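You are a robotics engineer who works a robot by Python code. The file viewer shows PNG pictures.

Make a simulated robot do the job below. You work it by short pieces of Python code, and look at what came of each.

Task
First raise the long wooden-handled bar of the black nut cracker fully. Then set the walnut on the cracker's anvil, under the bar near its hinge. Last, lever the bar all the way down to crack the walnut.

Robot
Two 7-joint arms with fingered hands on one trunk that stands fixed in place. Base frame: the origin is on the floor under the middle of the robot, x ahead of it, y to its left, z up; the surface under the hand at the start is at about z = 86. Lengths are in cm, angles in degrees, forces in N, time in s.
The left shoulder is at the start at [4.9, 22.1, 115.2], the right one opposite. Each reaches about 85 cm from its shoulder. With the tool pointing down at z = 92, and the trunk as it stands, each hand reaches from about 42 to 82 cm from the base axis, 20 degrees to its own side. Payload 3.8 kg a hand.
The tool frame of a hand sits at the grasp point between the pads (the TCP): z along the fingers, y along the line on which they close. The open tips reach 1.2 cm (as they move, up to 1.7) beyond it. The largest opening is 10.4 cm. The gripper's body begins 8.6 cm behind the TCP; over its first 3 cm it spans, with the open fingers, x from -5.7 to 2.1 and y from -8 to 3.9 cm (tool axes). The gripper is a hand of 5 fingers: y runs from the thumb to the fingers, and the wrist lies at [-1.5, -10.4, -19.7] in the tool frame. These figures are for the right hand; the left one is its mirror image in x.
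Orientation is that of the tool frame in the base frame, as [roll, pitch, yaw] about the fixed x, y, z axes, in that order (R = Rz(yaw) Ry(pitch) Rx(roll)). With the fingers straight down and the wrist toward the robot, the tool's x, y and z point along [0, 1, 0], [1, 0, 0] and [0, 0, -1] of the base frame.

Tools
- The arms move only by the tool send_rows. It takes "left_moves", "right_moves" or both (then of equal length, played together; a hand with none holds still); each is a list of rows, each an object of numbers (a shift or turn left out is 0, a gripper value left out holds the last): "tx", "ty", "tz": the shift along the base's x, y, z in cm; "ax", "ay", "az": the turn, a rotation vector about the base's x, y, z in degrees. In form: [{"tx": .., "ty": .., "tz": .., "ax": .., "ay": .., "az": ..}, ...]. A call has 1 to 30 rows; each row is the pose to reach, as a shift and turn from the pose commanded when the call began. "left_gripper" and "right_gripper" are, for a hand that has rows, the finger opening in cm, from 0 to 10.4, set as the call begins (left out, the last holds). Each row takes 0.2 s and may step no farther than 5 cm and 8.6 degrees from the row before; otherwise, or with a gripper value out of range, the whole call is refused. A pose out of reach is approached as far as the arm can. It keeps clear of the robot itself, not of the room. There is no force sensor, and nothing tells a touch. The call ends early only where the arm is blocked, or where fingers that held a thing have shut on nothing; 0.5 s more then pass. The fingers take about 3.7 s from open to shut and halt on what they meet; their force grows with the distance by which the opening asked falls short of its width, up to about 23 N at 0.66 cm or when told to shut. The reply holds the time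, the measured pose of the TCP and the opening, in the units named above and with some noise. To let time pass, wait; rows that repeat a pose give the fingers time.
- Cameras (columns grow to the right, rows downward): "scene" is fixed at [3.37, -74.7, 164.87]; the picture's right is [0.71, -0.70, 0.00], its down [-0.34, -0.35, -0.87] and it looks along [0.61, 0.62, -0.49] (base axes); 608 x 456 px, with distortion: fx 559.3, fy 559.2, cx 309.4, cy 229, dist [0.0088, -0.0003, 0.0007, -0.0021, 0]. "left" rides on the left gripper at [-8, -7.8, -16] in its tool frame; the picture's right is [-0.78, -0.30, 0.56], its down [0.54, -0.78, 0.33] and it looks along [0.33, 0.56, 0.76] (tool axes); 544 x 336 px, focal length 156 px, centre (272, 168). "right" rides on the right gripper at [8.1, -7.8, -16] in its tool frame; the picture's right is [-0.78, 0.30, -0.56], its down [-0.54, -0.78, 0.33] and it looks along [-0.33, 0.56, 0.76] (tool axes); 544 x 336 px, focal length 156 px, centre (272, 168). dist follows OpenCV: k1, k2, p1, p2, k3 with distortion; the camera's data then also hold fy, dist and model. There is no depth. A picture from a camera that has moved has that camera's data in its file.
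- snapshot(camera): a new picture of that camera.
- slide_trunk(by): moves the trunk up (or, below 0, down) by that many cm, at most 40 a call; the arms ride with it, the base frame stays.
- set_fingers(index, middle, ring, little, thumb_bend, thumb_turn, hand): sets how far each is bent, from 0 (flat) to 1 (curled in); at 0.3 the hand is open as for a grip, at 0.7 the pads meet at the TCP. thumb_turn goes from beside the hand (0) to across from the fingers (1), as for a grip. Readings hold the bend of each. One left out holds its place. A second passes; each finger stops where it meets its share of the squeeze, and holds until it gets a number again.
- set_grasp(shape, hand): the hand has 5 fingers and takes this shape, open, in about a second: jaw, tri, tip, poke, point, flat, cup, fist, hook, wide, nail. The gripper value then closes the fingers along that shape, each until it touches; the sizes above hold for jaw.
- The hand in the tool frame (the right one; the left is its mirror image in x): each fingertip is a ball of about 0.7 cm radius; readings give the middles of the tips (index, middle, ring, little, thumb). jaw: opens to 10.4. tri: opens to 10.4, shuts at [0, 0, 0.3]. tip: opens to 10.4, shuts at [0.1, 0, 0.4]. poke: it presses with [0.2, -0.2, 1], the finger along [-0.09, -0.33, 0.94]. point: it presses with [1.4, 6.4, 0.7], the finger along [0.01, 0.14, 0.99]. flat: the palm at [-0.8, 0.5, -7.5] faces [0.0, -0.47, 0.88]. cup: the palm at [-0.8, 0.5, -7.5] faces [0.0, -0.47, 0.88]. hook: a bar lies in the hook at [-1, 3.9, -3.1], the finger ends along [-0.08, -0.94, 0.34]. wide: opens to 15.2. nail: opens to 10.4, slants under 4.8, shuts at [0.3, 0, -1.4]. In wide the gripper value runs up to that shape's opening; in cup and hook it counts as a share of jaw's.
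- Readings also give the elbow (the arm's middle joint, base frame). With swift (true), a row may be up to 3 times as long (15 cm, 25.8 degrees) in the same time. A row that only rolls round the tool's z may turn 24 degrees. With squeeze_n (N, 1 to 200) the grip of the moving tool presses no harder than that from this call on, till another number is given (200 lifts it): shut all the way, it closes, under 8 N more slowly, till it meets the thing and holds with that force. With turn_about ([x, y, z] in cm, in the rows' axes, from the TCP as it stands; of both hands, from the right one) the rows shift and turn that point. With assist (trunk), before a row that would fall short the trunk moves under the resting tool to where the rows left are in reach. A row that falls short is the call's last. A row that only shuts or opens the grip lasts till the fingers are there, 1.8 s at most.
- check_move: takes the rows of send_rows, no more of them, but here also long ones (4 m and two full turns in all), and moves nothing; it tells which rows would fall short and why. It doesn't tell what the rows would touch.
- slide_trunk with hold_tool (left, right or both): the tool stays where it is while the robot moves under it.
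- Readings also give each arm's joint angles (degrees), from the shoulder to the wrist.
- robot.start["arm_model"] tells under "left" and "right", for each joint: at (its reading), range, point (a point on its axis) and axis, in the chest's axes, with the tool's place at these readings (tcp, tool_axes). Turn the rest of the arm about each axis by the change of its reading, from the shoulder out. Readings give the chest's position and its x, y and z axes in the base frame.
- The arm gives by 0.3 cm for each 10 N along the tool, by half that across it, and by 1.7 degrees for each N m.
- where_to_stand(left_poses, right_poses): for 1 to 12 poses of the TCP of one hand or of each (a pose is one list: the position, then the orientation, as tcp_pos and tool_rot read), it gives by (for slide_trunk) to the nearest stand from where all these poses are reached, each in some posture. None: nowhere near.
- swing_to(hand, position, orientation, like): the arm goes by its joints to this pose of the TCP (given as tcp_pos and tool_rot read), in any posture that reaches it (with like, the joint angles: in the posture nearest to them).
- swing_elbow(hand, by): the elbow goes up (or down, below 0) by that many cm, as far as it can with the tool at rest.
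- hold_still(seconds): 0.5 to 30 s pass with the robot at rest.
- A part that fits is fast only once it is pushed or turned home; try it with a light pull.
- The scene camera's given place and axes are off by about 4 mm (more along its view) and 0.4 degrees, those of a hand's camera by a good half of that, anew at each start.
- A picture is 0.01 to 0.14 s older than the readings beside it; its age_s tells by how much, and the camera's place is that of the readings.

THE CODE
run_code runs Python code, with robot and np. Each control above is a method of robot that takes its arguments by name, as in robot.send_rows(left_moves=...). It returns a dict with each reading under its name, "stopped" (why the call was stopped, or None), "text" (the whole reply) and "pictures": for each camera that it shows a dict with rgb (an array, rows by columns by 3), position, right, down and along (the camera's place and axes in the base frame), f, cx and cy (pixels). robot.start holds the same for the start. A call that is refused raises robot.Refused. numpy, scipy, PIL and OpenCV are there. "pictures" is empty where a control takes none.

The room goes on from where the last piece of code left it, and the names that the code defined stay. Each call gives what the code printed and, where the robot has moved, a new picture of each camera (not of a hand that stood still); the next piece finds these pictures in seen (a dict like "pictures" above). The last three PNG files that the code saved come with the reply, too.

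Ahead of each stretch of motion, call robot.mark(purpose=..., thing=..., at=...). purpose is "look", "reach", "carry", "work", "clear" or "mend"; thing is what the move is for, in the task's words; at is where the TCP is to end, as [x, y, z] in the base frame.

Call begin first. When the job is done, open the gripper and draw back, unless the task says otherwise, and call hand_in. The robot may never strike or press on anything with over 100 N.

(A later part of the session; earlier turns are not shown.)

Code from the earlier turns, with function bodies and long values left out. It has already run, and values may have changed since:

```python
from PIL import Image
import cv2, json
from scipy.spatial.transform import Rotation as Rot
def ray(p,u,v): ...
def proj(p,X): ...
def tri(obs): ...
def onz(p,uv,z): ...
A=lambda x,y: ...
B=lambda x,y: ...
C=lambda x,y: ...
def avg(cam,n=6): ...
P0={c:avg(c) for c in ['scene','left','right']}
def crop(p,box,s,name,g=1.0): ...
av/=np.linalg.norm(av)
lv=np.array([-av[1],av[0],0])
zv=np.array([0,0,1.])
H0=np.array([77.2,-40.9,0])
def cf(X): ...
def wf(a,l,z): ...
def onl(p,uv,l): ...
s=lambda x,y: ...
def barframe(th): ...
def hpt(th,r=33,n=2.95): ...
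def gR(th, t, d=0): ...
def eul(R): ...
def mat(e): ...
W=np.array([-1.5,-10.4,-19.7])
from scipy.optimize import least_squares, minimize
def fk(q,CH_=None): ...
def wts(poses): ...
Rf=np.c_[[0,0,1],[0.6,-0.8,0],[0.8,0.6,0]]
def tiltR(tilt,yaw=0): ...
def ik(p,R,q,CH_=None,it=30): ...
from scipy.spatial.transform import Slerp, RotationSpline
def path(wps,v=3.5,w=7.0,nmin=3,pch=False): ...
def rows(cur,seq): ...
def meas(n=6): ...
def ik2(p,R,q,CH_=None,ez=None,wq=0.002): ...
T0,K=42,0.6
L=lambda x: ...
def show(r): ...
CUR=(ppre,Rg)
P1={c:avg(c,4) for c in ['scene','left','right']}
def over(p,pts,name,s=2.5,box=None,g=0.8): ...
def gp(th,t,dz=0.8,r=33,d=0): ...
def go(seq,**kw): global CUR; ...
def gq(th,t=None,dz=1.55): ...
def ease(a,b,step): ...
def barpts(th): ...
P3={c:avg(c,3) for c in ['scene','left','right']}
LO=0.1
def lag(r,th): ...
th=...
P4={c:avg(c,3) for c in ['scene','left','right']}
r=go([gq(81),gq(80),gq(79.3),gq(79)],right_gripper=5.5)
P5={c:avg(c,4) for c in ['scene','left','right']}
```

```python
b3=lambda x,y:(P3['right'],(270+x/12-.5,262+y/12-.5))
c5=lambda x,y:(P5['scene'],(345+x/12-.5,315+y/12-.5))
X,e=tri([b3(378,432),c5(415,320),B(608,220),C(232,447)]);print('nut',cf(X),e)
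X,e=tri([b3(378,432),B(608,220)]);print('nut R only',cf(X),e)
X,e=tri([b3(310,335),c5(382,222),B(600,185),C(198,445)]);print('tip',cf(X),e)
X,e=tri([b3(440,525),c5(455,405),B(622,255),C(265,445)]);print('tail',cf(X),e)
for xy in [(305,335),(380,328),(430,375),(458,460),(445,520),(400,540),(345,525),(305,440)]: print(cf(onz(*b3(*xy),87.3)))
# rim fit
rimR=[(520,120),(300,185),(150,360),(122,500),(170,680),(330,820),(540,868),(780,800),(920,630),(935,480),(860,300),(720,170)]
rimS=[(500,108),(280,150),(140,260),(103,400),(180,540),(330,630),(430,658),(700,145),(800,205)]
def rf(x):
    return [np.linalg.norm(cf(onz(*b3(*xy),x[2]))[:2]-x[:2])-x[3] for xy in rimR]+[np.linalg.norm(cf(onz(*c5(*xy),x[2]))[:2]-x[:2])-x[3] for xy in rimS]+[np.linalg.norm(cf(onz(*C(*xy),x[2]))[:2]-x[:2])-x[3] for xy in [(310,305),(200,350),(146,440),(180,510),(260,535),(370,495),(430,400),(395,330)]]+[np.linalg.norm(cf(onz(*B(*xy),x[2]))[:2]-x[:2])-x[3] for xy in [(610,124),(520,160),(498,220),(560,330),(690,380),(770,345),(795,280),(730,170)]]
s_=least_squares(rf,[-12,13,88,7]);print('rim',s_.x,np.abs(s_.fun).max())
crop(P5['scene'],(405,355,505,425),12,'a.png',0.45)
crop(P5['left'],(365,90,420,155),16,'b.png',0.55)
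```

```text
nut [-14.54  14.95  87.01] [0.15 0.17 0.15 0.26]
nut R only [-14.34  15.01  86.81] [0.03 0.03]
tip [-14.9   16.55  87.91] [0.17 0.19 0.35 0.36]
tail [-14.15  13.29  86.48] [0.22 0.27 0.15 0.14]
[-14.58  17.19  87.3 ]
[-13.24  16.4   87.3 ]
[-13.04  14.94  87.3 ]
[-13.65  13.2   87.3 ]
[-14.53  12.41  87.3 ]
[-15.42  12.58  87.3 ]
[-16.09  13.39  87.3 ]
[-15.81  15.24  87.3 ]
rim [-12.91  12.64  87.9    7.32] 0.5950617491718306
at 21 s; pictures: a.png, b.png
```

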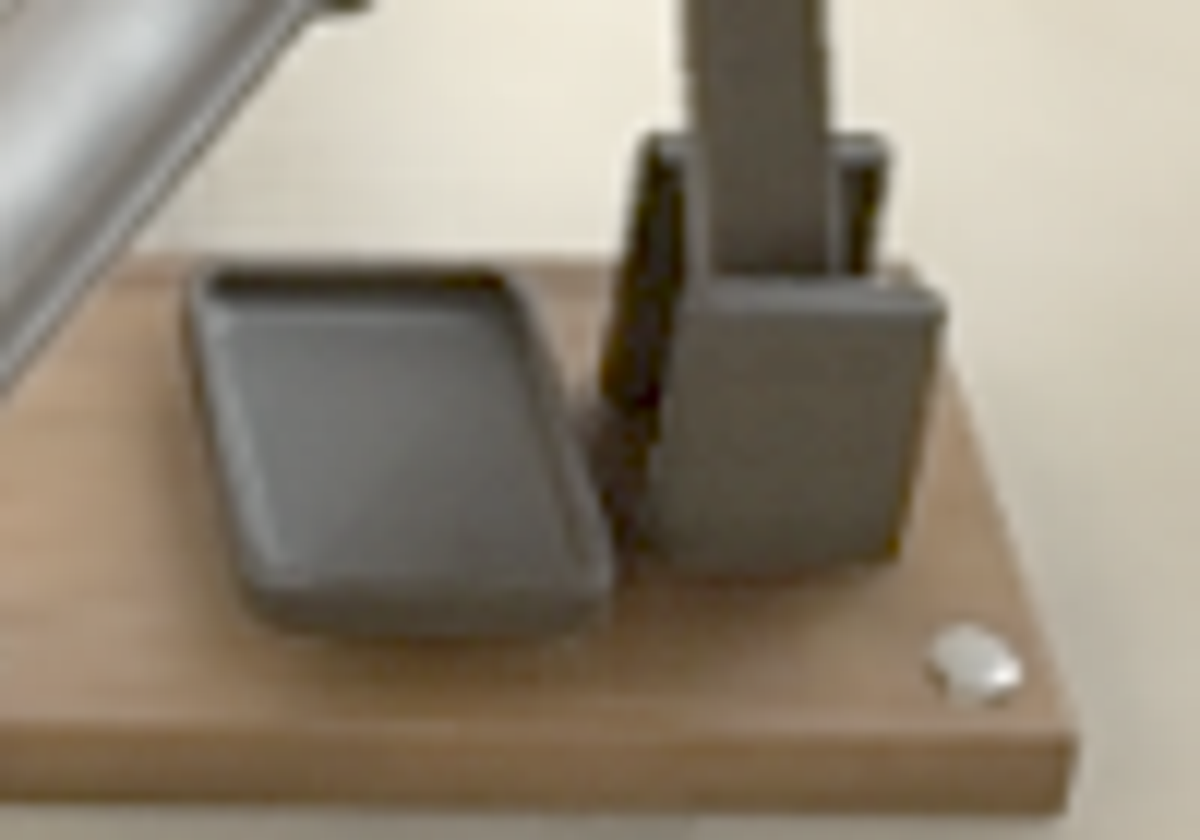

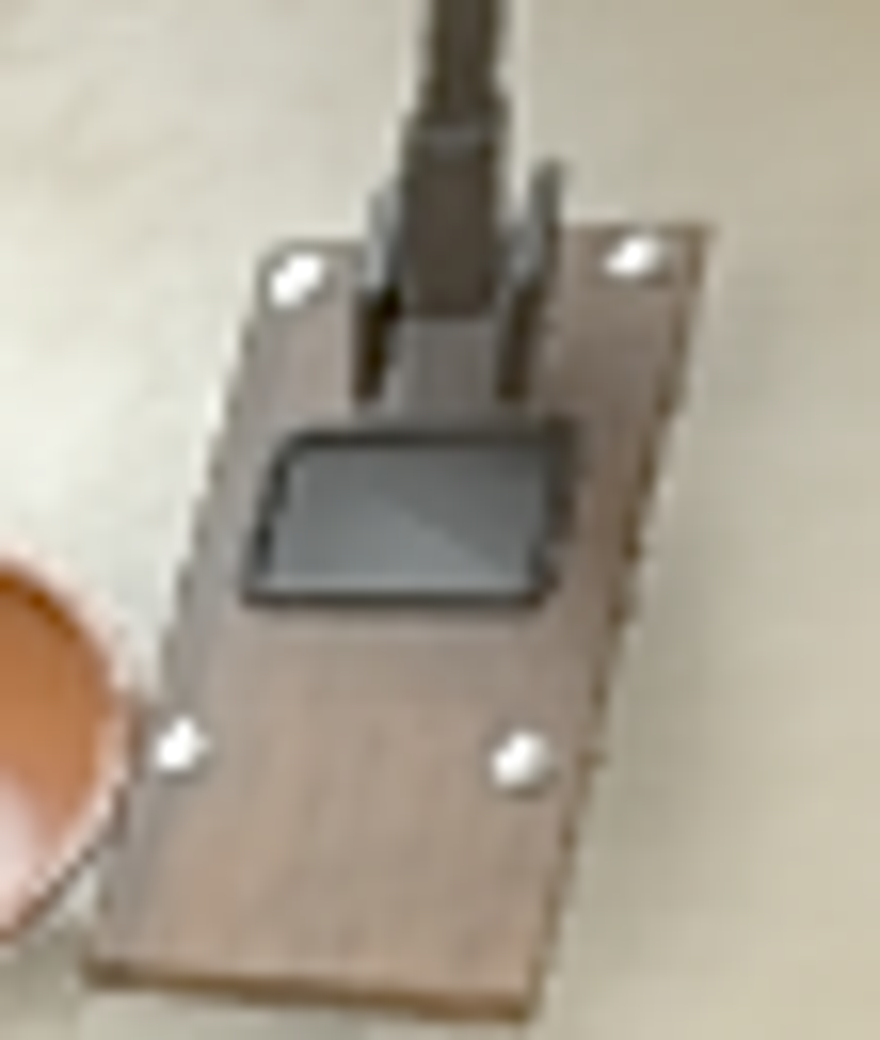

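```python
def pinchR(psi,tau,beta=0):
    p=np.radians(psi);y=np.cos(p)*av+np.sin(p)*lv;z=-zv;x=np.cross(y,z)
    return np.c_[x,y,z]@Rot.from_euler('x',-beta,degrees=True).as_matrix()@Rot.from_euler('y',-tau,degrees=True).as_matrix()
Rp=pinchR(20,28);print(cf(H0+Rp@W))
def sl(Ra,Rb,s): return Slerp([0,1],Rot.from_matrix([Ra,Rb]))(s).as_matrix()
# rough hand hull (tool frame: x,y,z,radius)
HULL=[(0,-3.7,.3,.8),(0,-4.5,-3,1.2),(0,-5,-7,2),(.6,3.4,.4,.8),(-2.7,3.5,0,.8),(-4.2,3.7,-1.2,.8),(.8,4.4,-3,1),(-4.5,4.4,-4,1),(1,3,-7,1.4),(-4.6,3,-7,1.3),(-1.5,0,-10,3.5),(-1.5,-5,-13,3.5),(-1.5,-10.4,-19.7,5.5),(8.1,-7.8,-16,2.5),(4,-7.8,-16,1)]
def bardist(p,R,th=80,hull=HULL):
    bp=np.array(barpts(th));bb=np.concatenate([np.linspace(bp[i],bp[i+1],12) for i in range(len(bp)-1)]);rad=np.where(np.linalg.norm(bb-bp[0],axis=1)>27.5,1.45,1.0)
    return min((np.linalg.norm(bb-(p+R@np.array(h[:3])),axis=1)-rad).min()-h[3] for h in hull)
R0=CUR[1]
seq=path([CUR,(wf(-3.6,-4.2,123.7),R0),(wf(-12.5,-5,121),sl(R0,Rp,.25)),(wf(-19,1,116.5),sl(R0,Rp,.6)),(wf(-19,8,112),sl(R0,Rp,.92))],v=3.5,w=7.5)
q=r['right_joint angles']
for p,R in seq:
    q,e,js=ik(p,R,q);print(cf(p),q.round(),round(e,2),cf(js[3]),cf(js[5]),round(bardist(p,R),1))
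print(len(seq),robot.check_move(right_moves=rows(CUR,seq))['text'])
print(wts([(wf(-14.5,15,87.3),Rp)]),wts([(wf(-5.4,0,89.5),pinchR(90,28))]))
```

```text
[-12.48   3.89  18.1 ]
[ -3.34   0.43 123.84] [ 79.  55. -48.  63. 112. -17.  39.] 0.0 [-35.57 -40.77 111.32] [-11.74 -20.06 120.68] 0.7
[ -3.29  -2.32 123.81] [ 76.  59. -45.  67. 115. -18.  37.] 0.0 [-35.92 -42.93 111.03] [-11.69 -22.81 120.65] 1.0
[ -3.96  -4.94 123.59] [ 75.  64. -45.  71. 115. -20.  39.] 0.0 [-36.5  -45.73 111.57] [-12.36 -25.54 121.25] 2.4
[ -5.7   -6.13 123.1 ] [ 80.  70. -53.  77. 107. -22.  48.] 0.01 [-37.15 -48.25 113.37] [-14.11 -26.87 123.16] 3.0
[ -8.1   -6.23 122.4 ] [ 86.  74. -59.  84.  96. -26.  59.] 0.0 [-37.76 -49.84 114.67] [-16.57 -26.8  124.86] 3.5
[-10.73  -5.64 121.6 ] [ 90.  76. -62.  90.  85. -32.  67.] 0.02 [-38.04 -50.46 115.36] [-19.3  -25.74 126.41] 4.5
[-13.14  -4.73 120.76] [ 93.  75. -63.  95.  78. -40.  72.] 0.0 [-37.9  -50.17 115.75] [-21.87 -24.08 127.84] 6.1
[-15.07  -3.77 119.96] [ 95.  73. -64.  97.  73. -48.  74.] 0.0 [-37.45 -49.14 116.12] [-23.98 -22.09 129.2 ] 7.0
[-16.54  -2.78 119.17] [ 98.  70. -65.  98.  69. -57.  74.] 0.0 [-36.84 -47.52 116.56] [-25.68 -19.81 130.43] 7.9
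[-17.62  -1.73 118.39] [100.  65. -66.  97.  66. -64.  72.] 0.0 [-36.21 -45.42 117.14] [-27.03 -17.24 131.49] 8.8
[-18.38  -0.64 117.61] [103.  60. -68.  95.  64. -71.  70.] 0.0 [-35.71 -42.97 117.85] [-28.08 -14.41 132.34] 9.4
[-18.86   0.52 116.82] [105.  55. -70.  91.  62. -77.  68.] 0.0 [-35.43 -40.27 118.67] [-28.89 -11.32 132.94] 9.4
[-19.15   1.75 116.  ] [107.  49. -73.  87.  60. -83.  65.] 0.0 [-35.43 -37.35 119.55] [-29.52  -8.01 133.26] 9.4
[-19.28   3.04 115.16] [109.  43. -76.  81.  58. -87.  62.] 0.0 [-35.78 -34.27 120.43] [-30.02  -4.51 133.28] 9.4
[-19.3    4.38 114.3 ] [110.  36. -79.  74.  57. -90.  58.] 0.0 [-36.52 -31.01 121.24] [-30.4   -0.86 133.  ] 9.7
[-19.22   5.76 113.42] [111.  29. -82.  65.  55. -92.  53.] 0.0 [-37.75 -27.54 121.91] [-30.7    2.87 132.4 ] 10.2
[-19.11   6.94 112.67] [111.  22. -84.  56.  54. -93.  49.] 0.0 [-39.28 -24.39 122.3 ] [-30.91   6.05 131.66] 10.8
[-19.03   7.69 112.2 ] [112.  17. -86.  49.  53. -94.  45.] 0.0 [-40.57 -22.25 122.43] [-31.02   8.06 131.08] 11.3
[-19.   8. 112.] [112.  15. -86.  46.  53. -93.  44.] 0.0 [-41.21 -21.31 122.44] [-31.07   8.88 130.82] 11.5
19 every row is in reach
right fingertips at the last pose, as now bent (base frame): [[72.7, -22.9, 111.4], [72.1, -24.4, 112.1], [71.5, -25.6, 113.0], [71.2, -26.6, 114.6], [66.1, -20.4, 111.6]]
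by: None by: -20.0
at 21 s; pictures: scene
```

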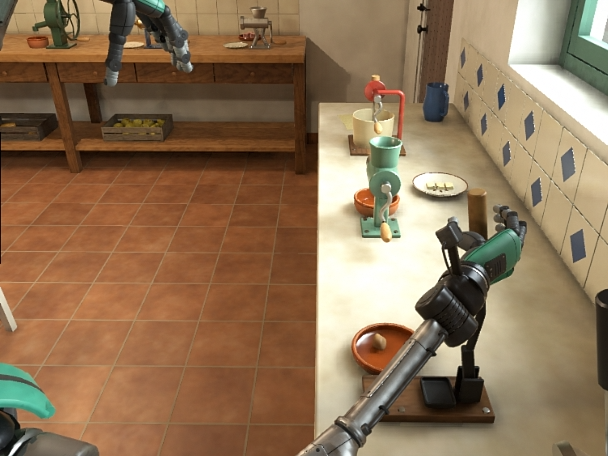

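```python
NUT=wf(-14.45,15,87.1)
for psi,tau,beta in [(20,28,0),(14,28,0),(25,20,0),(14,20,0),(14,10,0),(14,0,0),(20,25,10)]:
    R_=pinchR(psi,tau,beta)
    t=robot.check_move(right_moves=rows(CUR,seq+[(NUT,R_)]))['text'].split('\n')[0]
    print(psi,tau,beta,cf(NUT+R_@W),wts([(NUT,R_)]),t)
for z in [80,90,100,110,120,130]:
  for x in [88,92,96,99,102]:
    t=robot.check_move(right_moves=rows(CUR,[(np.array([x,-18.6,z+1.5]),Rf.astype(float))]))['text'].split('\n')[0]
    print(z,x-22,t[60:190])
```

```text
20 28 0 [-26.93  18.89 105.2 ] by: None right hand would fall short: row 20 (row 20: the arm is stretched; short by 14.1 cm and 5.0 degrees; the last pose is in reach with the trunk moved by -15.0 cm; with assist the robot looks for a place from which the rows are in reach)
14 28 0 [-26.46  20.17 105.2 ] by: None right hand would fall short: row 20 (row 20: the arm is stretched; short by 15.4 cm and 7.0 degrees; the last pose is in reach with the trunk moved by -20.0 cm; with assist the robot looks for a place from which the rows are in reach)
25 20 0 [-26.13  15.43 106.12] by: -20.0 right hand would fall short: row 20 (row 20: the arm is stretched; short by 9.9 cm and 2.0 degrees; the last pose is in reach with the trunk moved by -10.0 cm; with assist the robot looks for a place from which the rows are in reach)
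14 20 0 [-25.83  17.65 106.12] by: None right hand would fall short: row 20 (row 20: the arm is stretched; short by 13.0 cm and 3.0 degrees; the last pose is in reach with the trunk moved by -15.0 cm; with assist the robot looks for a place from which the rows are in reach)
14 10 0 [-25.01  14.37 106.76] by: -20.0 right hand would fall short: row 20 (row 20: the arm is stretched; short by 9.7 cm and 4.0 degrees; the last pose is in reach with the trunk moved by -10.0 cm; with assist the robot looks for a place from which the rows are in reach)
14 0 0 [-24.18  11.03 106.8 ] by: -20.0 right hand would fall short: row 20 (row 20: the arm is stretched; short by 4.1 cm and 3.0 degrees; the last pose is in reach with the trunk moved by -15.0 cm; with assist the robot looks for a place from which the rows are in reach)
20 25 10 [-29.47  16.95 103.5 ] by: -20.0 right hand would fall short: row 20 (row 20: the arm is stretched; short by 8.7 cm and 4.0 degrees; the last pose is in reach with the trunk moved by -20.0 cm; with assist the robot looks for a place from which the rows are in reach)
80 66 hed; short by 15.0 cm and 5.0 degrees; the last pose is in reach with the trunk moved by -15.0 cm; with assist the robot looks for
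80 70 hed; short by 20.8 cm and 7.0 degrees; the last pose is in reach with the trunk moved by -20.0 cm; with assist the robot looks for
80 74 hed; short by 25.9 cm and 9.0 degrees; the last pose is in reach with the trunk moved by -20.0 cm; with assist the robot looks for
80 77 hed; short by 29.7 cm and 9.0 degrees; no clear posture reaches the last pose from here; with assist the robot looks for a place f
80 80 hed; short by 33.0 cm and 10.0 degrees; no clear posture reaches the last pose from here; with assist the robot looks for a place 
90 66 hed; short by 7.3 cm and 3.0 degrees; the last pose is in reach with the trunk moved by -15.0 cm; with assist the robot looks for 
90 70 hed; short by 14.0 cm and 6.0 degrees; the last pose is in reach with the trunk moved by -20.0 cm; with assist the robot looks for
90 74 hed; short by 19.7 cm and 8.0 degrees; the last pose is in reach with the trunk moved by -20.0 cm; with assist the robot looks for
90 77 hed; short by 23.6 cm and 10.0 degrees; no clear posture reaches the last pose from here; with assist the robot looks for a place 
90 80 hed; short by 27.3 cm and 10.0 degrees; no clear posture reaches the last pose from here; with assist the robot looks for a place 
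100 66 hed; short by 1.2 cm and 1.0 degrees; the last pose is in reach with the trunk moved by -10.0 cm; with assist the robot looks for 
100 70 hed; short by 8.5 cm and 4.0 degrees; the last pose is in reach with the trunk moved by -20.0 cm; with assist the robot looks for 
100 74 hed; short by 14.9 cm and 7.0 degrees; the last pose is in reach with the trunk moved by -20.0 cm; with assist the robot looks for
100 77 hed; short by 19.0 cm and 8.0 degrees; no clear posture reaches the last pose from here; with assist the robot looks for a place f
100 80 hed; short by 22.7 cm and 9.0 degrees; no clear posture reaches the last pose from here; with assist the robot looks for a place f
110 66 
110 70 hed; short by 5.6 cm and 4.0 degrees; the last pose is in reach with the trunk moved by -10.0 cm; with assist the robot looks for 
110 74 hed; short by 11.8 cm and 7.0 degrees; no clear posture reaches the last pose from here; with assist the robot looks for a place f
110 77 hed; short by 16.1 cm and 8.0 degrees; no clear posture reaches the last pose from here; with assist the robot looks for a place f
110 80 hed; short by 20.1 cm and 10.0 degrees; no clear posture reaches the last pose from here; with assist the robot looks for a place 
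120 66 
120 70 hed; short by 5.0 cm and 3.0 degrees; no clear posture reaches the last pose from here; with assist the robot looks for a place fr
120 74 hed; short by 11.2 cm and 7.0 degrees; no clear posture reaches the last pose from here; with assist the robot looks for a place f
120 77 hed; short by 15.5 cm and 8.0 degrees; no clear posture reaches the last pose from here; with assist the robot looks for a place f
120 80 hed; short by 19.0 cm and 10.0 degrees; no clear posture reaches the last pose from here; with assist the robot looks for a place 
130 66 hed; short by 0.8 cm and 0.0 degrees; no clear posture reaches the last pose from here; with assist the robot looks for a place fr
130 70 hed; short by 7.4 cm and 5.0 degrees; no clear posture reaches the last pose from here; with assist the robot looks for a place fr
130 74 hed; short by 13.0 cm and 8.0 degrees; no clear posture reaches the last pose from here; with assist the robot looks for a place f
130 77 hed; short by 16.8 cm and 9.0 degrees; no clear posture reaches the last pose from here; with assist the robot looks for a place f
130 80 hed; short by 20.3 cm and 11.0 degrees; no clear posture reaches the last pose from here; with assist the robot looks for a place
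at 21 s; pictures: scene
```

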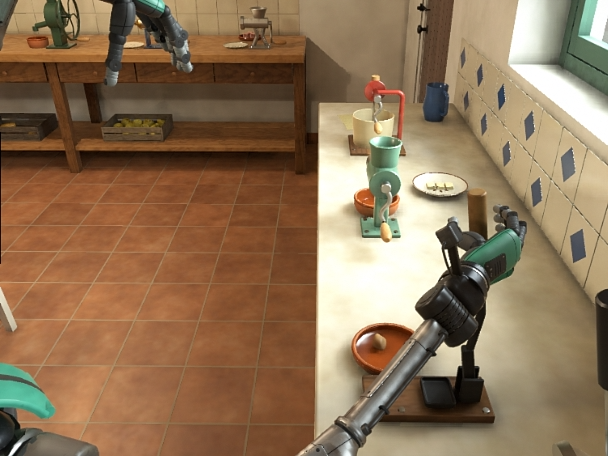

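```python
Rp=pinchR(20,25)
seq=path([CUR,(wf(-3.4,-4.2,123.7),R0),(wf(-12.5,-5,121.5),sl(R0,Rp,.25)),(wf(-19,1.5,117.5),sl(R0,Rp,.62)),(wf(-19,9,113.5),sl(R0,Rp,.97))],v=3.6,w=7.8)
print(len(seq),min(bardist(*s) for s in seq))
t=robot.check_move(right_moves=rows(CUR,seq))['text'];print(t)
if t.startswith('every'):
    robot.mark(purpose='reach',thing='walnut',at=L(NUT))
    r=go(seq)
    if not r['stopped']:
        r=robot.slide_trunk(by=-17);print(r['text']);show(r)
```

```text
19 0.7427470810169825
every row is in reach
right fingertips at the last pose, as now bent (base frame): [[73.3, -22.2, 112.9], [72.8, -23.6, 113.6], [72.2, -24.9, 114.5], [72.0, -25.8, 116.2], [66.8, -19.7, 113.2]]
stopped None t 25.5 cf [-19.03   9.01 113.42] rot [179.1, 21.7, 64.7] w 5.52 
 q [112.2, 5.8, -83.3, 30.5, 49.0, -93.0, 36.0] elbow [-44.59 -17.48 123.11] 
 tips [[0.55, 3.4, 0.45], [-1.04, 3.37, 0.35], [-2.67, 3.54, -0.01], [-4.25, 3.68, -1.15], [0.07, -3.66, 0.33]] [0.49, 0.49, 0.49, 0.49, 0.49, 1.0]
 err alz [-0.03  0.01 -0.08] rot err [ 0.01 -0.18 -0.12]
clock: 28.1
left_tcp_pos: [48.97, -1.34, 123.33]
left_tool_rot: [-174.0, 0.0, 90.1]
left_gripper_width: 10.39
left_shape: jaw
left_bend: [0.3, 0.3, 0.3, 0.3, 0.3, 0.97]
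left_fingertips: [[-0.53, 5.89, 0.29], [1.07, 5.86, 0.44], [2.82, 6.05, -0.02], [4.28, 5.71, -2.0], [0.05, -5.88, 0.21]]
left_joint angles: [169.8, -2.7, -80.2, 35.3, 98.8, -115.3, 42.2]
left_elbow: [27.86, 17.76, 119.41]
right_tcp_pos: [69.82, -21.05, 96.84]
right_tool_rot: [179.2, 21.4, 64.8]
right_gripper_width: 5.52
right_shape: jaw
right_bend: [0.49, 0.49, 0.49, 0.49, 0.49, 1.0]
right_fingertips: [[0.55, 3.4, 0.45], [-1.04, 3.37, 0.35], [-2.67, 3.54, -0.01], [-4.25, 3.68, -1.15], [0.07, -3.66, 0.33]]
right_joint angles: [118.4, 18.4, -59.1, 64.3, 31.2, -115.4, 37.9]
right_elbow: [40.5, -29.09, 99.03]
trunk travel left (down, up): [-6.0, 39.7]
chest position: [8.4, -0.04, 96.56]
chest axes: [[0.9185, -0.0001, -0.3953], [0.0, 1.0, -0.0002], [0.3953, 0.0002, 0.9185]]
the left hand was carried 5.9 cm aside
stopped None t 28.1 cf [-19.23   8.87  96.84] rot [179.2, 21.4, 64.8] w 5.52 
 q [118.4, 18.4, -59.1, 64.3, 31.2, -115.4, 37.9] elbow [-34.35 -17.51  99.03] 
 tips [[0.55, 3.4, 0.45], [-1.04, 3.37, 0.35], [-2.67, 3.54, -0.01], [-4.25, 3.68, -1.15], [0.07, -3.66, 0.33]] [0.49, 0.49, 0.49, 0.49, 0.49, 1.0]
at 28 s; pictures: scene, right, left
```

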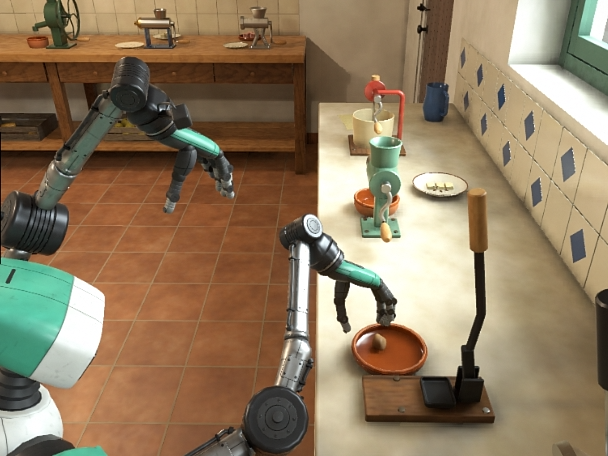

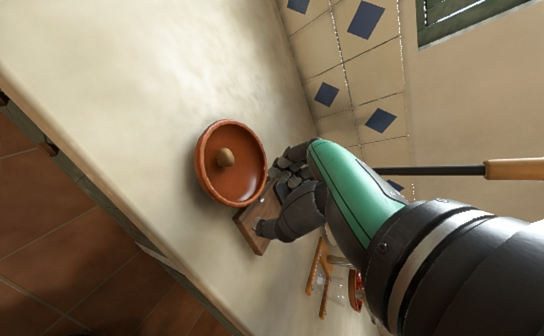

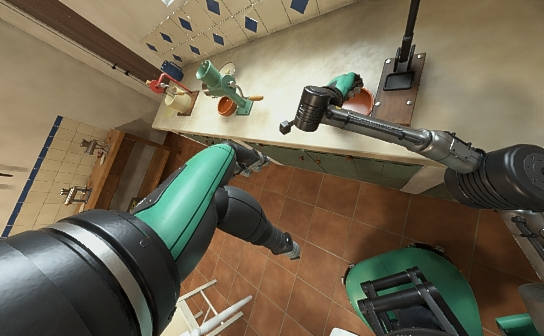

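```python
r=robot.set_grasp(shape='tri',hand='right');show(r)
CH=[np.array(r['chest position']),np.array(r['chest axes']).T]
P6={c:avg(c,6) for c in ['scene','left','right']}
over(P6['right'],[NUT],'a.png',12,(185,112,275,212),0.7)
over(P6['left'],[wf(-5.4,0,87.8),wf(-8,-3.5,88.3),wf(-8,3.5,88.3),wf(-2.8,3.5,88.3),wf(-2.8,-3.5,88.3)],'b.png',12,(360,35,440,130),0.6)
over(P6['scene'],barpts(79.5),'c.png',4,(260,170,540,440),0.7)
print(cf(P6['right']['position']),fk(r['right_joint angles'])[0],r['right_tcp_pos'])
```

```text
stopped None t 29.1 cf [-19.     9.01  96.52] rot [179.3, 21.6, 64.8] w 10.3 
 q [118.3, 18.5, -59.2, 64.3, 31.0, -115.3, 37.9] elbow [-34.49 -17.37  98.95] 
 tips [[0.92, 5.76, 0.3], [-0.91, 5.94, 0.3], [-2.55, -0.84, -5.4], [-3.59, -0.91, -5.69], [0.02, -5.96, 0.21]] [0.31, 0.3, 0.94, 0.93, 0.3, 0.98]
[-30.98  18.97 108.27] [ 70.07 -21.07  96.57] [70.09, -21.11, 96.52]
at 29 s; pictures: scene, right, left, a.png, b.png, c.png
```

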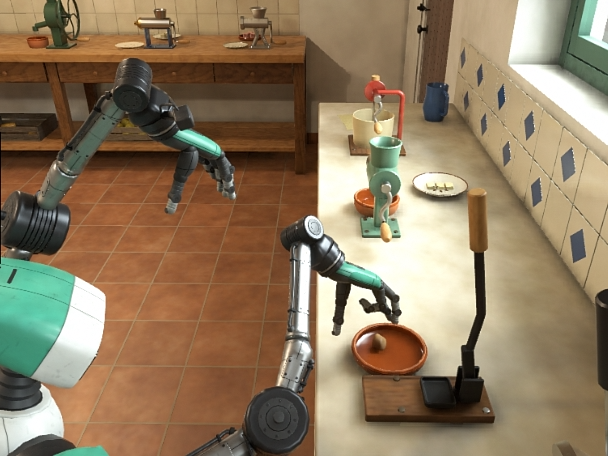

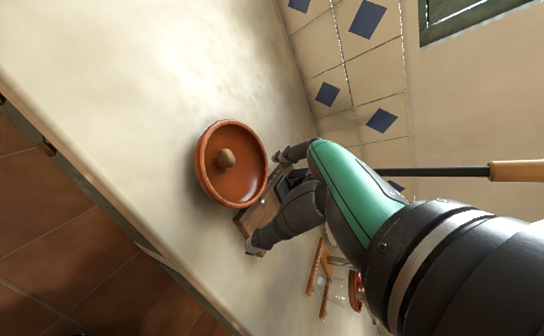

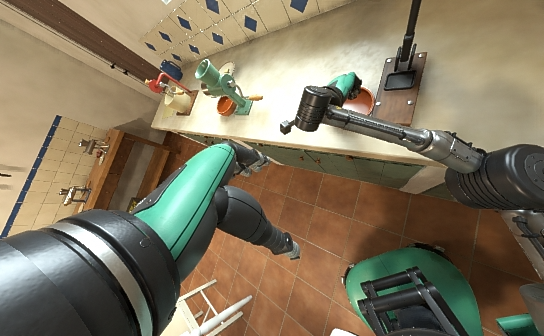

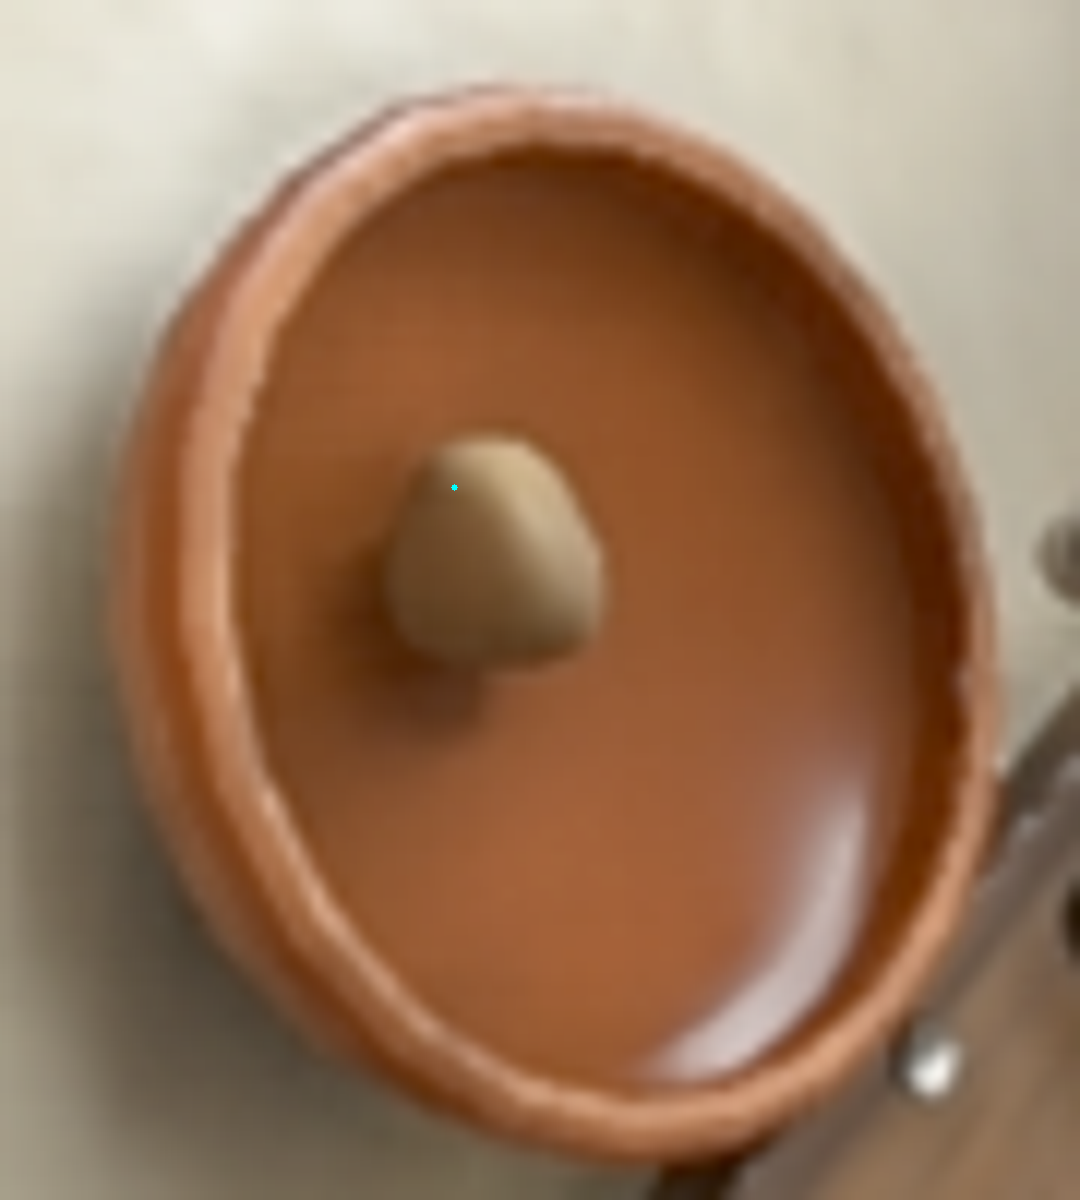

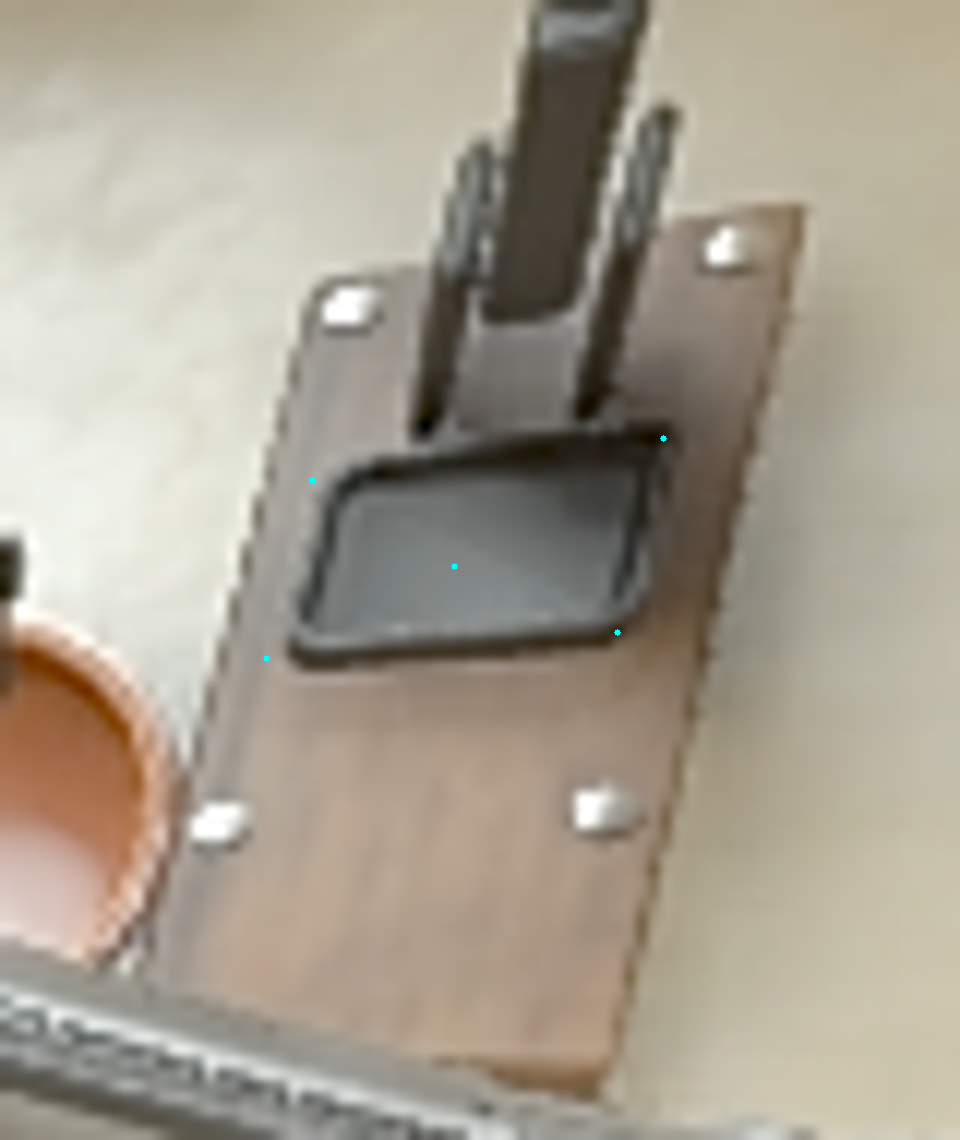

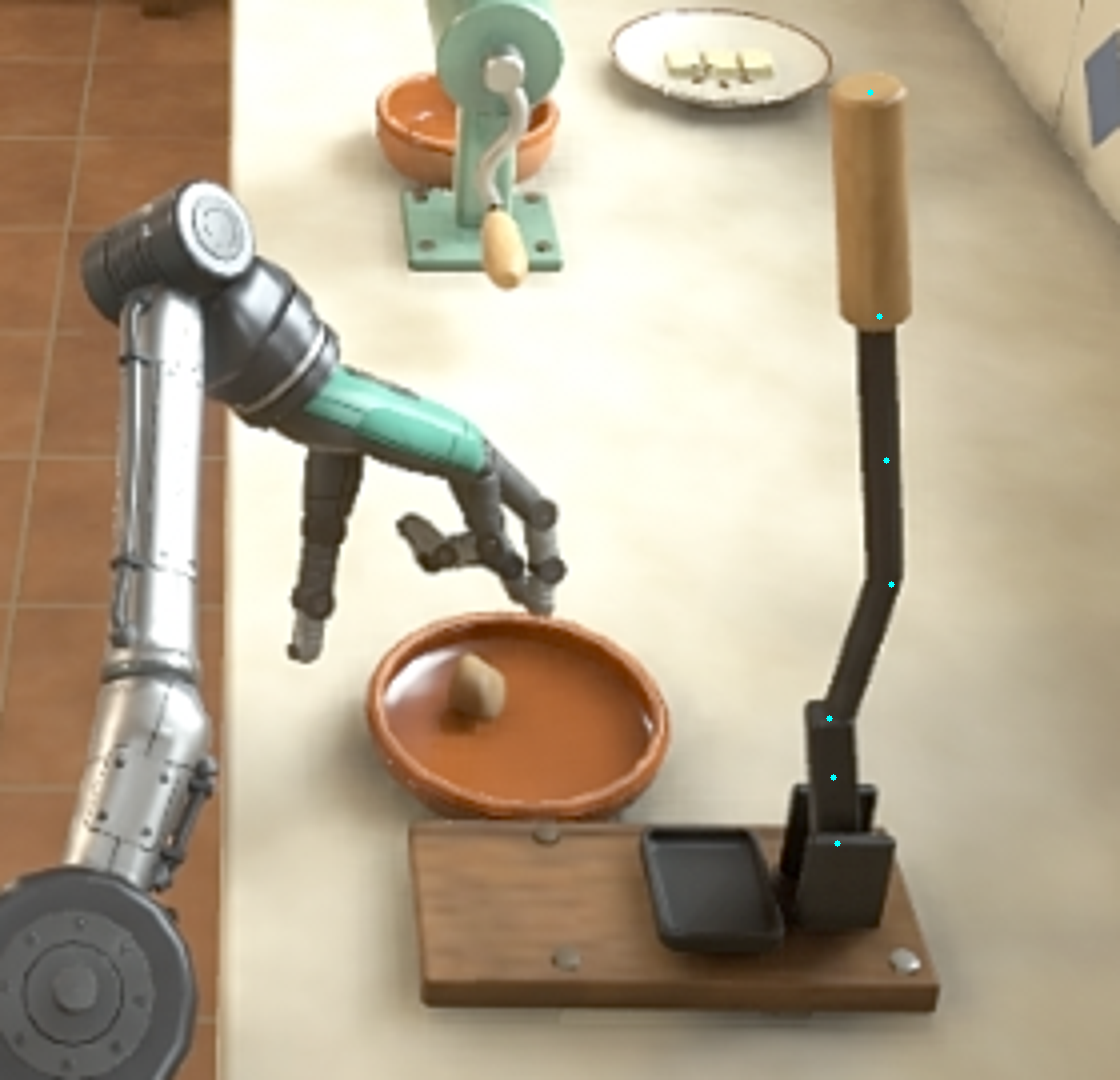

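```python
def mkv(p,cam,x0,y0,s): return lambda x,y:(p,cam,(x0+x/s-.5,y0+y/s-.5))
vA=mkv(P0['scene'],'scene',240,300,4.5);vB=mkv(P0['right'],'right',145,100,9);vC=mkv(P0['left'],'left',320,85,8)
v1=mkv(P1['right'],'right',200,165,7);v3=mkv(P3['right'],'right',270,262,12);v6=mkv(P6['right'],'right',185,112,12)
l6=mkv(P6['left'],'left',360,35,12);l5=mkv(P5['left'],'left',365,90,16);s5=mkv(P5['scene'],'scene',405,355,12);s5c=mkv(P5['scene'],'scene',345,315,12)
OB={
'nut':[s5c(415,320),vB(608,220),vC(232,447),v3(378,432),v6(492,556)],
'sFR':[vA(727,493),vB(768,548),vC(620,418),v1(865,890),l6(603,810),l5(522,760)],
'sFL':[vA(705,352),vB(723,408),vC(451,415),v1(760,632),l6(222,822),l5(182,745),v6(928,1062)],
'sBR':[s5(975,665),vB(1016,506),vC(681,167),l6(730,247),l5(638,257)],
'sBL':[vB(975,380),vC(509,179),l6(350,306),l5(297,277)],
'bFR':[vA(566,520),vC(628,538),v1(690,875),l6(600,1072),l5(535,1000)],
'bFL':[vA(553,340),vB(585,402),vC(405,520),v1(600,535),l5(88,955)],
'bBR':[s5(1076,735),vC(718,152),l6(806,205),l5(715,225),v1(1243,1085)],
'hend':[vA(90,306),vB(103,490),vC(418,845),v1(120,150)],
'aFR':[s5(255,590),l6(625,625),l5(540,598),v1(975,915)],
'aFL':[s5(200,270),l6(298,650),l5(250,598),v1(878,688)],
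'aBL':[s5(515,268),l6(340,473),l5(288,437)],
'aBR':[s5(600,588),l6(665,430),l5(568,432)],
}
cams=['scene','right','left'];sig={'scene':[.4,.4,.7,.4,.4,.4],'right':[.22,.22,.3,.22,.22,.22],'left':[.22,.22,.3,.22,.22,.22]}
def corr(p,c):
    M=np.c_[p['right'],p['down'],p['along']];q=dict(p)
    q['position']=p['position']+M@c[:3];M=M@Rot.from_rotvec(c[3:],degrees=True).as_matrix()
    q['right'],q['down'],q['along']=M.T;return q
keys=list(OB)
X0=np.concatenate([tri([(p,uv) for p,c,uv in OB[k]])[0] for k in keys])
FIX=[]
def res(x):
    cc={c:x[6*i:6*i+6] for i,c in enumerate(cams)};out=[cc[c]/sig[c] for c in cams]
    for j,k in enumerate(keys):
        X=x[18+3*j:21+3*j]
        for p,c,uv in OB[k]: out.append((proj(corr(p,cc[c]),X)-uv)/0.6)
    for X,(p,c,uv),s_ in FIX: out.append((proj(corr(p,cc[c]),X)-uv)/s_)
    return np.concatenate(out)
sol=least_squares(res,np.r_[np.zeros(18),X0],loss='soft_l1')
print(sol.x[:18].reshape(3,6),np.abs(sol.fun).max(),sol.fun.std())
for j,k in enumerate(keys):print(k,cf(sol.x[18+3*j:21+3*j]))
CC={c:sol.x[6*i:6*i+6] for i,c in enumerate(cams)}
def tips(r,h='right'): return [np.array(r[h+'_tcp_pos'])+mat(r[h+'_tool_rot'])@np.array(t) for t in r[h+'_fingertips']]
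over(corr(P6['scene'],CC['scene']),tips(r),'a.png',10,(320,270,420,345),0.6)
over(corr(P6['right'],CC['right']),tips(r),'b.png',8,(220,130,340,270),0.6)
over(corr(P6['scene'],CC['scene']),tips(r,'left'),'c.png',10,(150,150,250,225),0.6)
```

```text
[[ 0.07 -0.07  0.52 -0.2  -0.21 -0.1 ]
 [-0.01  0.04 -0.08 -0.39 -0.27 -0.06]
 [ 0.02  0.13  0.21 -0.16  0.47  0.02]] 2.130499534585223 0.6177801225903491
nut [-15.13  13.99  87.6 ]
sFR [-12.9   -4.35  88.11]
sFL [-12.91   3.17  88.14]
sBR [ 2.11 -4.3  88.01]
sBL [ 1.69  3.24 88.67]
bFR [-19.35  -5.52  87.85]
bFL [-19.22   4.12  87.95]
bBR [ 3.22 -5.51 87.87]
hend [-38.28  -0.47  93.94]
aFR [-8.54 -3.95 88.66]
aFL [-8.42  2.45 88.85]
aBL [-3.53  2.5  89.07]
aBR [-3.49 -3.82 88.92]
at 29 s; pictures: a.png, b.png, c.png
```

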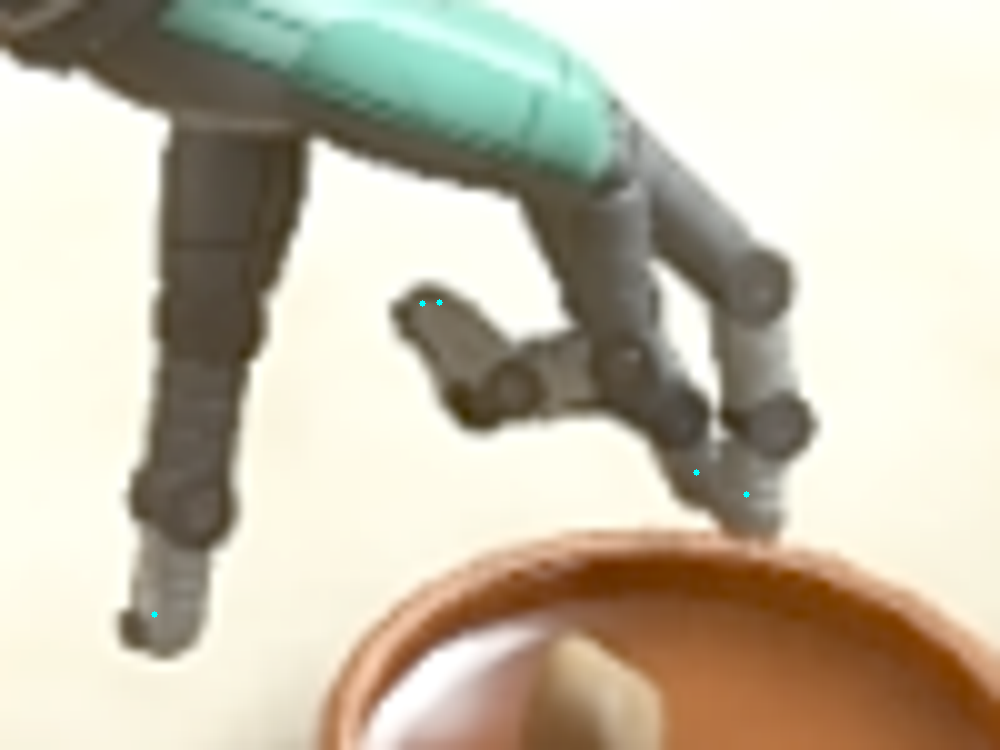

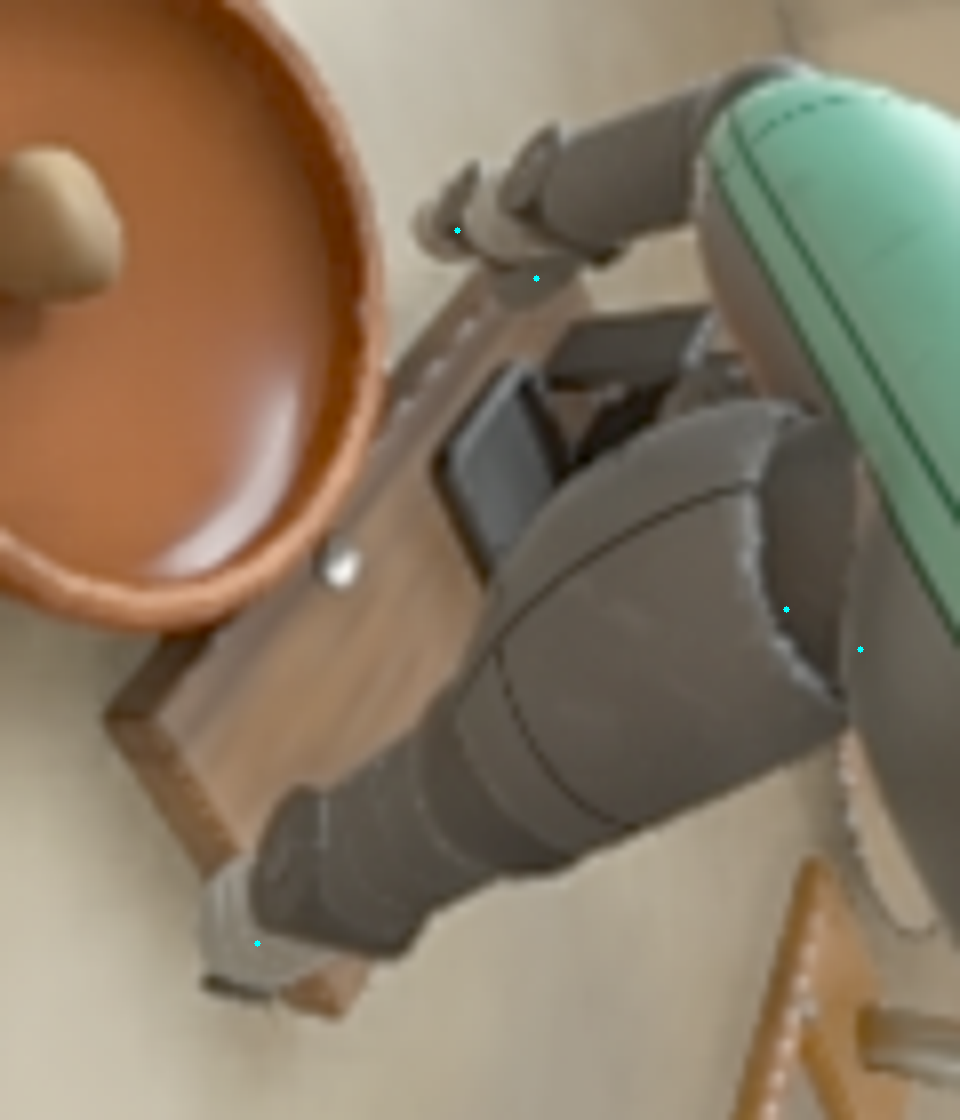

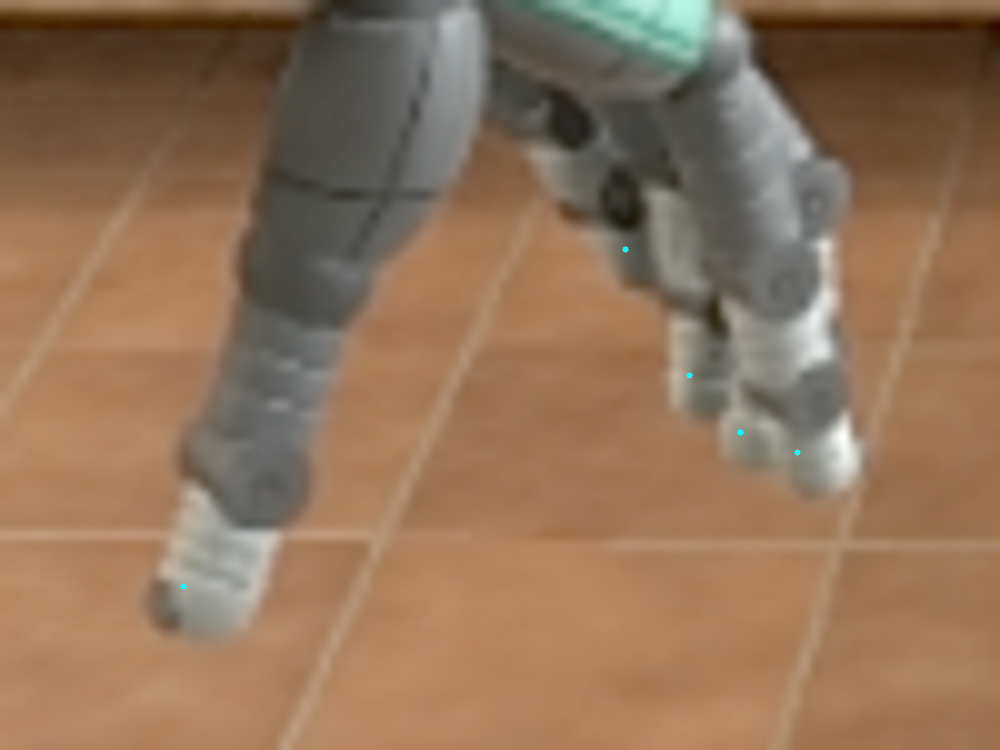

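```python
s6=mkv(P6['scene'],'scene',320,270,10);s6l=mkv(P6['scene'],'scene',150,150,10);v6b=mkv(P6['right'],'right',220,130,8)
TR=tips(r);TL=tips(r,'left')
FIX=[(TR[4],s6(168,622),.7),(TR[1],s6(750,505),.7),(TR[0],s6(703,477),.9),(TL[4],s6l(208,598),.9),(TL[0],s6l(822,460),.9),(TL[1],s6l(753,437),1.0),
     (TR[0],v6b(450,228),1.2),(TR[1],v6b(530,277),1.2),(TR[4],v6b(250,940),1.5)]
OB['bFL'].append(v6b(153,718));OB['bFR'].append(v6b(358,1003));OB['aFL'].append(v6b(447,457));OB['aBL'].append(v6b(527,365))
res0=res
def res(x):
    z=lambda k:x[20+3*keys.index(k)]
    ex=[(z(a)-z(b))/.08 for a,b in [('sFR','sFL'),('sFR','sBR'),('sFR','sBL'),('bFR','bFL'),('bFR','bBR'),('aFR','aFL'),('aFR','aBL'),('aFR','aBR')]]
    return np.r_[res0(x),ex]
sol=least_squares(res,sol.x,loss='soft_l1')
print(sol.x[:18].reshape(3,6),np.abs(sol.fun).max(),sol.fun.std())
FP={k:sol.x[18+3*j:21+3*j] for j,k in enumerate(keys)}
for k in keys:print(k,cf(FP[k]))
CC={c:sol.x[6*i:6*i+6] for i,c in enumerate(cams)}
# visual hull
sil=[(v6,[(490,432),(535,448),(570,490),(603,565),(600,620),(570,660),(500,672),(430,660),(392,625),(385,560),(410,490),(445,447)]),
(v3,[(305,335),(340,325),(385,330),(425,365),(452,430),(460,480),(440,525),(400,540),(350,528),(318,480),(300,410),(297,360)]),
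(s5c,[(382,218),(415,228),(480,275),(497,320),(490,375),(455,412),(410,413),(355,385),(330,340),(335,285),(355,238)]),
(vB,[(598,183),(622,192),(641,220),(634,248),(618,256),(590,242),(578,220),(583,196)]),
(vC,[(196,443),(215,432),(238,422),(258,430),(265,447),(250,466),(228,471),(208,460)])]
c=cf(FP['nut']);g=np.arange(-2.6,2.61,.1)
G=np.stack(np.meshgrid(g,g,g,indexing='ij'),-1).reshape(-1,3);GW=FP['nut']+G@np.array([av,lv,zv])
from matplotlib.path import Path
```

```text
[[-0.01 -0.18 -0.07 -0.17 -0.26 -0.31]
 [ 0.04  0.09 -0.06 -0.29 -0.33 -0.01]
 [-0.02  0.09  0.23 -0.2   0.43 -0.09]] 3.418838297711299 0.7516103710940355
nut [-15.17  14.    87.69]
sFR [-12.82  -4.25  88.08]
sFL [-12.87   3.26  88.11]
sBR [ 2.23 -4.15 88.05]
sBL [ 2.25  3.49 88.08]
bFR [-19.14  -5.37  87.76]
bFL [-19.14   4.36  87.76]
bBR [ 3.42 -5.34 87.77]
hend [-38.31  -0.46  93.95]
aFR [-8.5  -3.83 88.8 ]
aFL [-8.28  2.69 88.77]
aBL [-3.38  2.65 88.84]
aBR [-3.33 -3.64 88.81]
Traceback (most recent call last):
  File "code24", line 25, in <module>
    from matplotlib.path import Path
ModuleNotFoundError: No module named 'matplotlib'
at 29 s; pictures: none, as the robot has not moved
```

```python
ins=np.ones(len(G),bool)
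for n,(v,poly) in enumerate(sil):
    p,cn,_=v(0,0);p=corr(p,CC[cn]);uv=np.array([v(*xy)[2] for xy in poly])
    D=GW-p['position'];U=np.c_[D@p['right'],D@p['down']]/(D@p['along'])[:,None]*p['f']+[p['cx'],p['cy']]
    m=uv.mean(0);sc=20;img=np.zeros((800,800),np.uint8);cv2.fillPoly(img,[((uv-m)*sc+400).astype(np.int32)],1)
    img=cv2.dilate(img,np.ones((9,9) if n<3 else (21,21),np.uint8))
    I=np.clip(((U-m)*sc+400).astype(int),0,799);ins&=img[I[:,1],I[:,0]]>0
Q=G[ins];print(Q.min(0),Q.max(0),Q.mean(0));w_,V=np.linalg.eigh(np.cov(Q.T));print(np.sqrt(5*w_)*2,V.T)
V3=ins.reshape(len(g),len(g),len(g))
tiles=[]
for dz in [-1,-.6,-.3,0,.3,.6,.9,1.2]:
    t=np.kron(V3[:,:,np.argmin(abs(g-dz))].T[::-1],np.ones((5,5))).astype(np.uint8)*200;t[132,:]=100;t[:,132]=100;t[0]=255;t[:,0]=255
    cv2.putText(t,str(dz),(5,20),0,.6,255);tiles.append(t)
Image.fromarray(np.vstack([np.hstack(tiles[:4]),np.hstack(tiles[4:])])).save('a.png')
def rf(x):
    o=[]
    for v,ps in [(v3,rimR),(s5c,rimS),(v6,[(540,108),(380,150),(260,290),(205,500),(225,740),(350,960),(520,1085),(680,1120),(850,1040),(965,850),(985,650),(920,410),(760,190)])]:
        for xy in ps:
            p,cn,uv=v(*xy);o.append(np.linalg.norm(cf(onz(corr(p,CC[cn]),uv,x[2]))[:2]-x[:2])-x[3])
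    return o
s_=least_squares(rf,[-12,13,88,7]);print('rim',s_.x,np.abs(s_.fun).max())
```

```text
[-1.5 -1.7 -2.5] [1.7 1.6 2.6] [ 0.01 -0.02  0.1 ]
[2.62 3.18 5.04] [[-0.87  0.31 -0.38]
 [ 0.14  0.9   0.4 ]
 [-0.46 -0.3   0.83]]
rim [-13.37  12.    88.36   7.17] 0.2561188220749724
at 29 s; pictures: a.png
```

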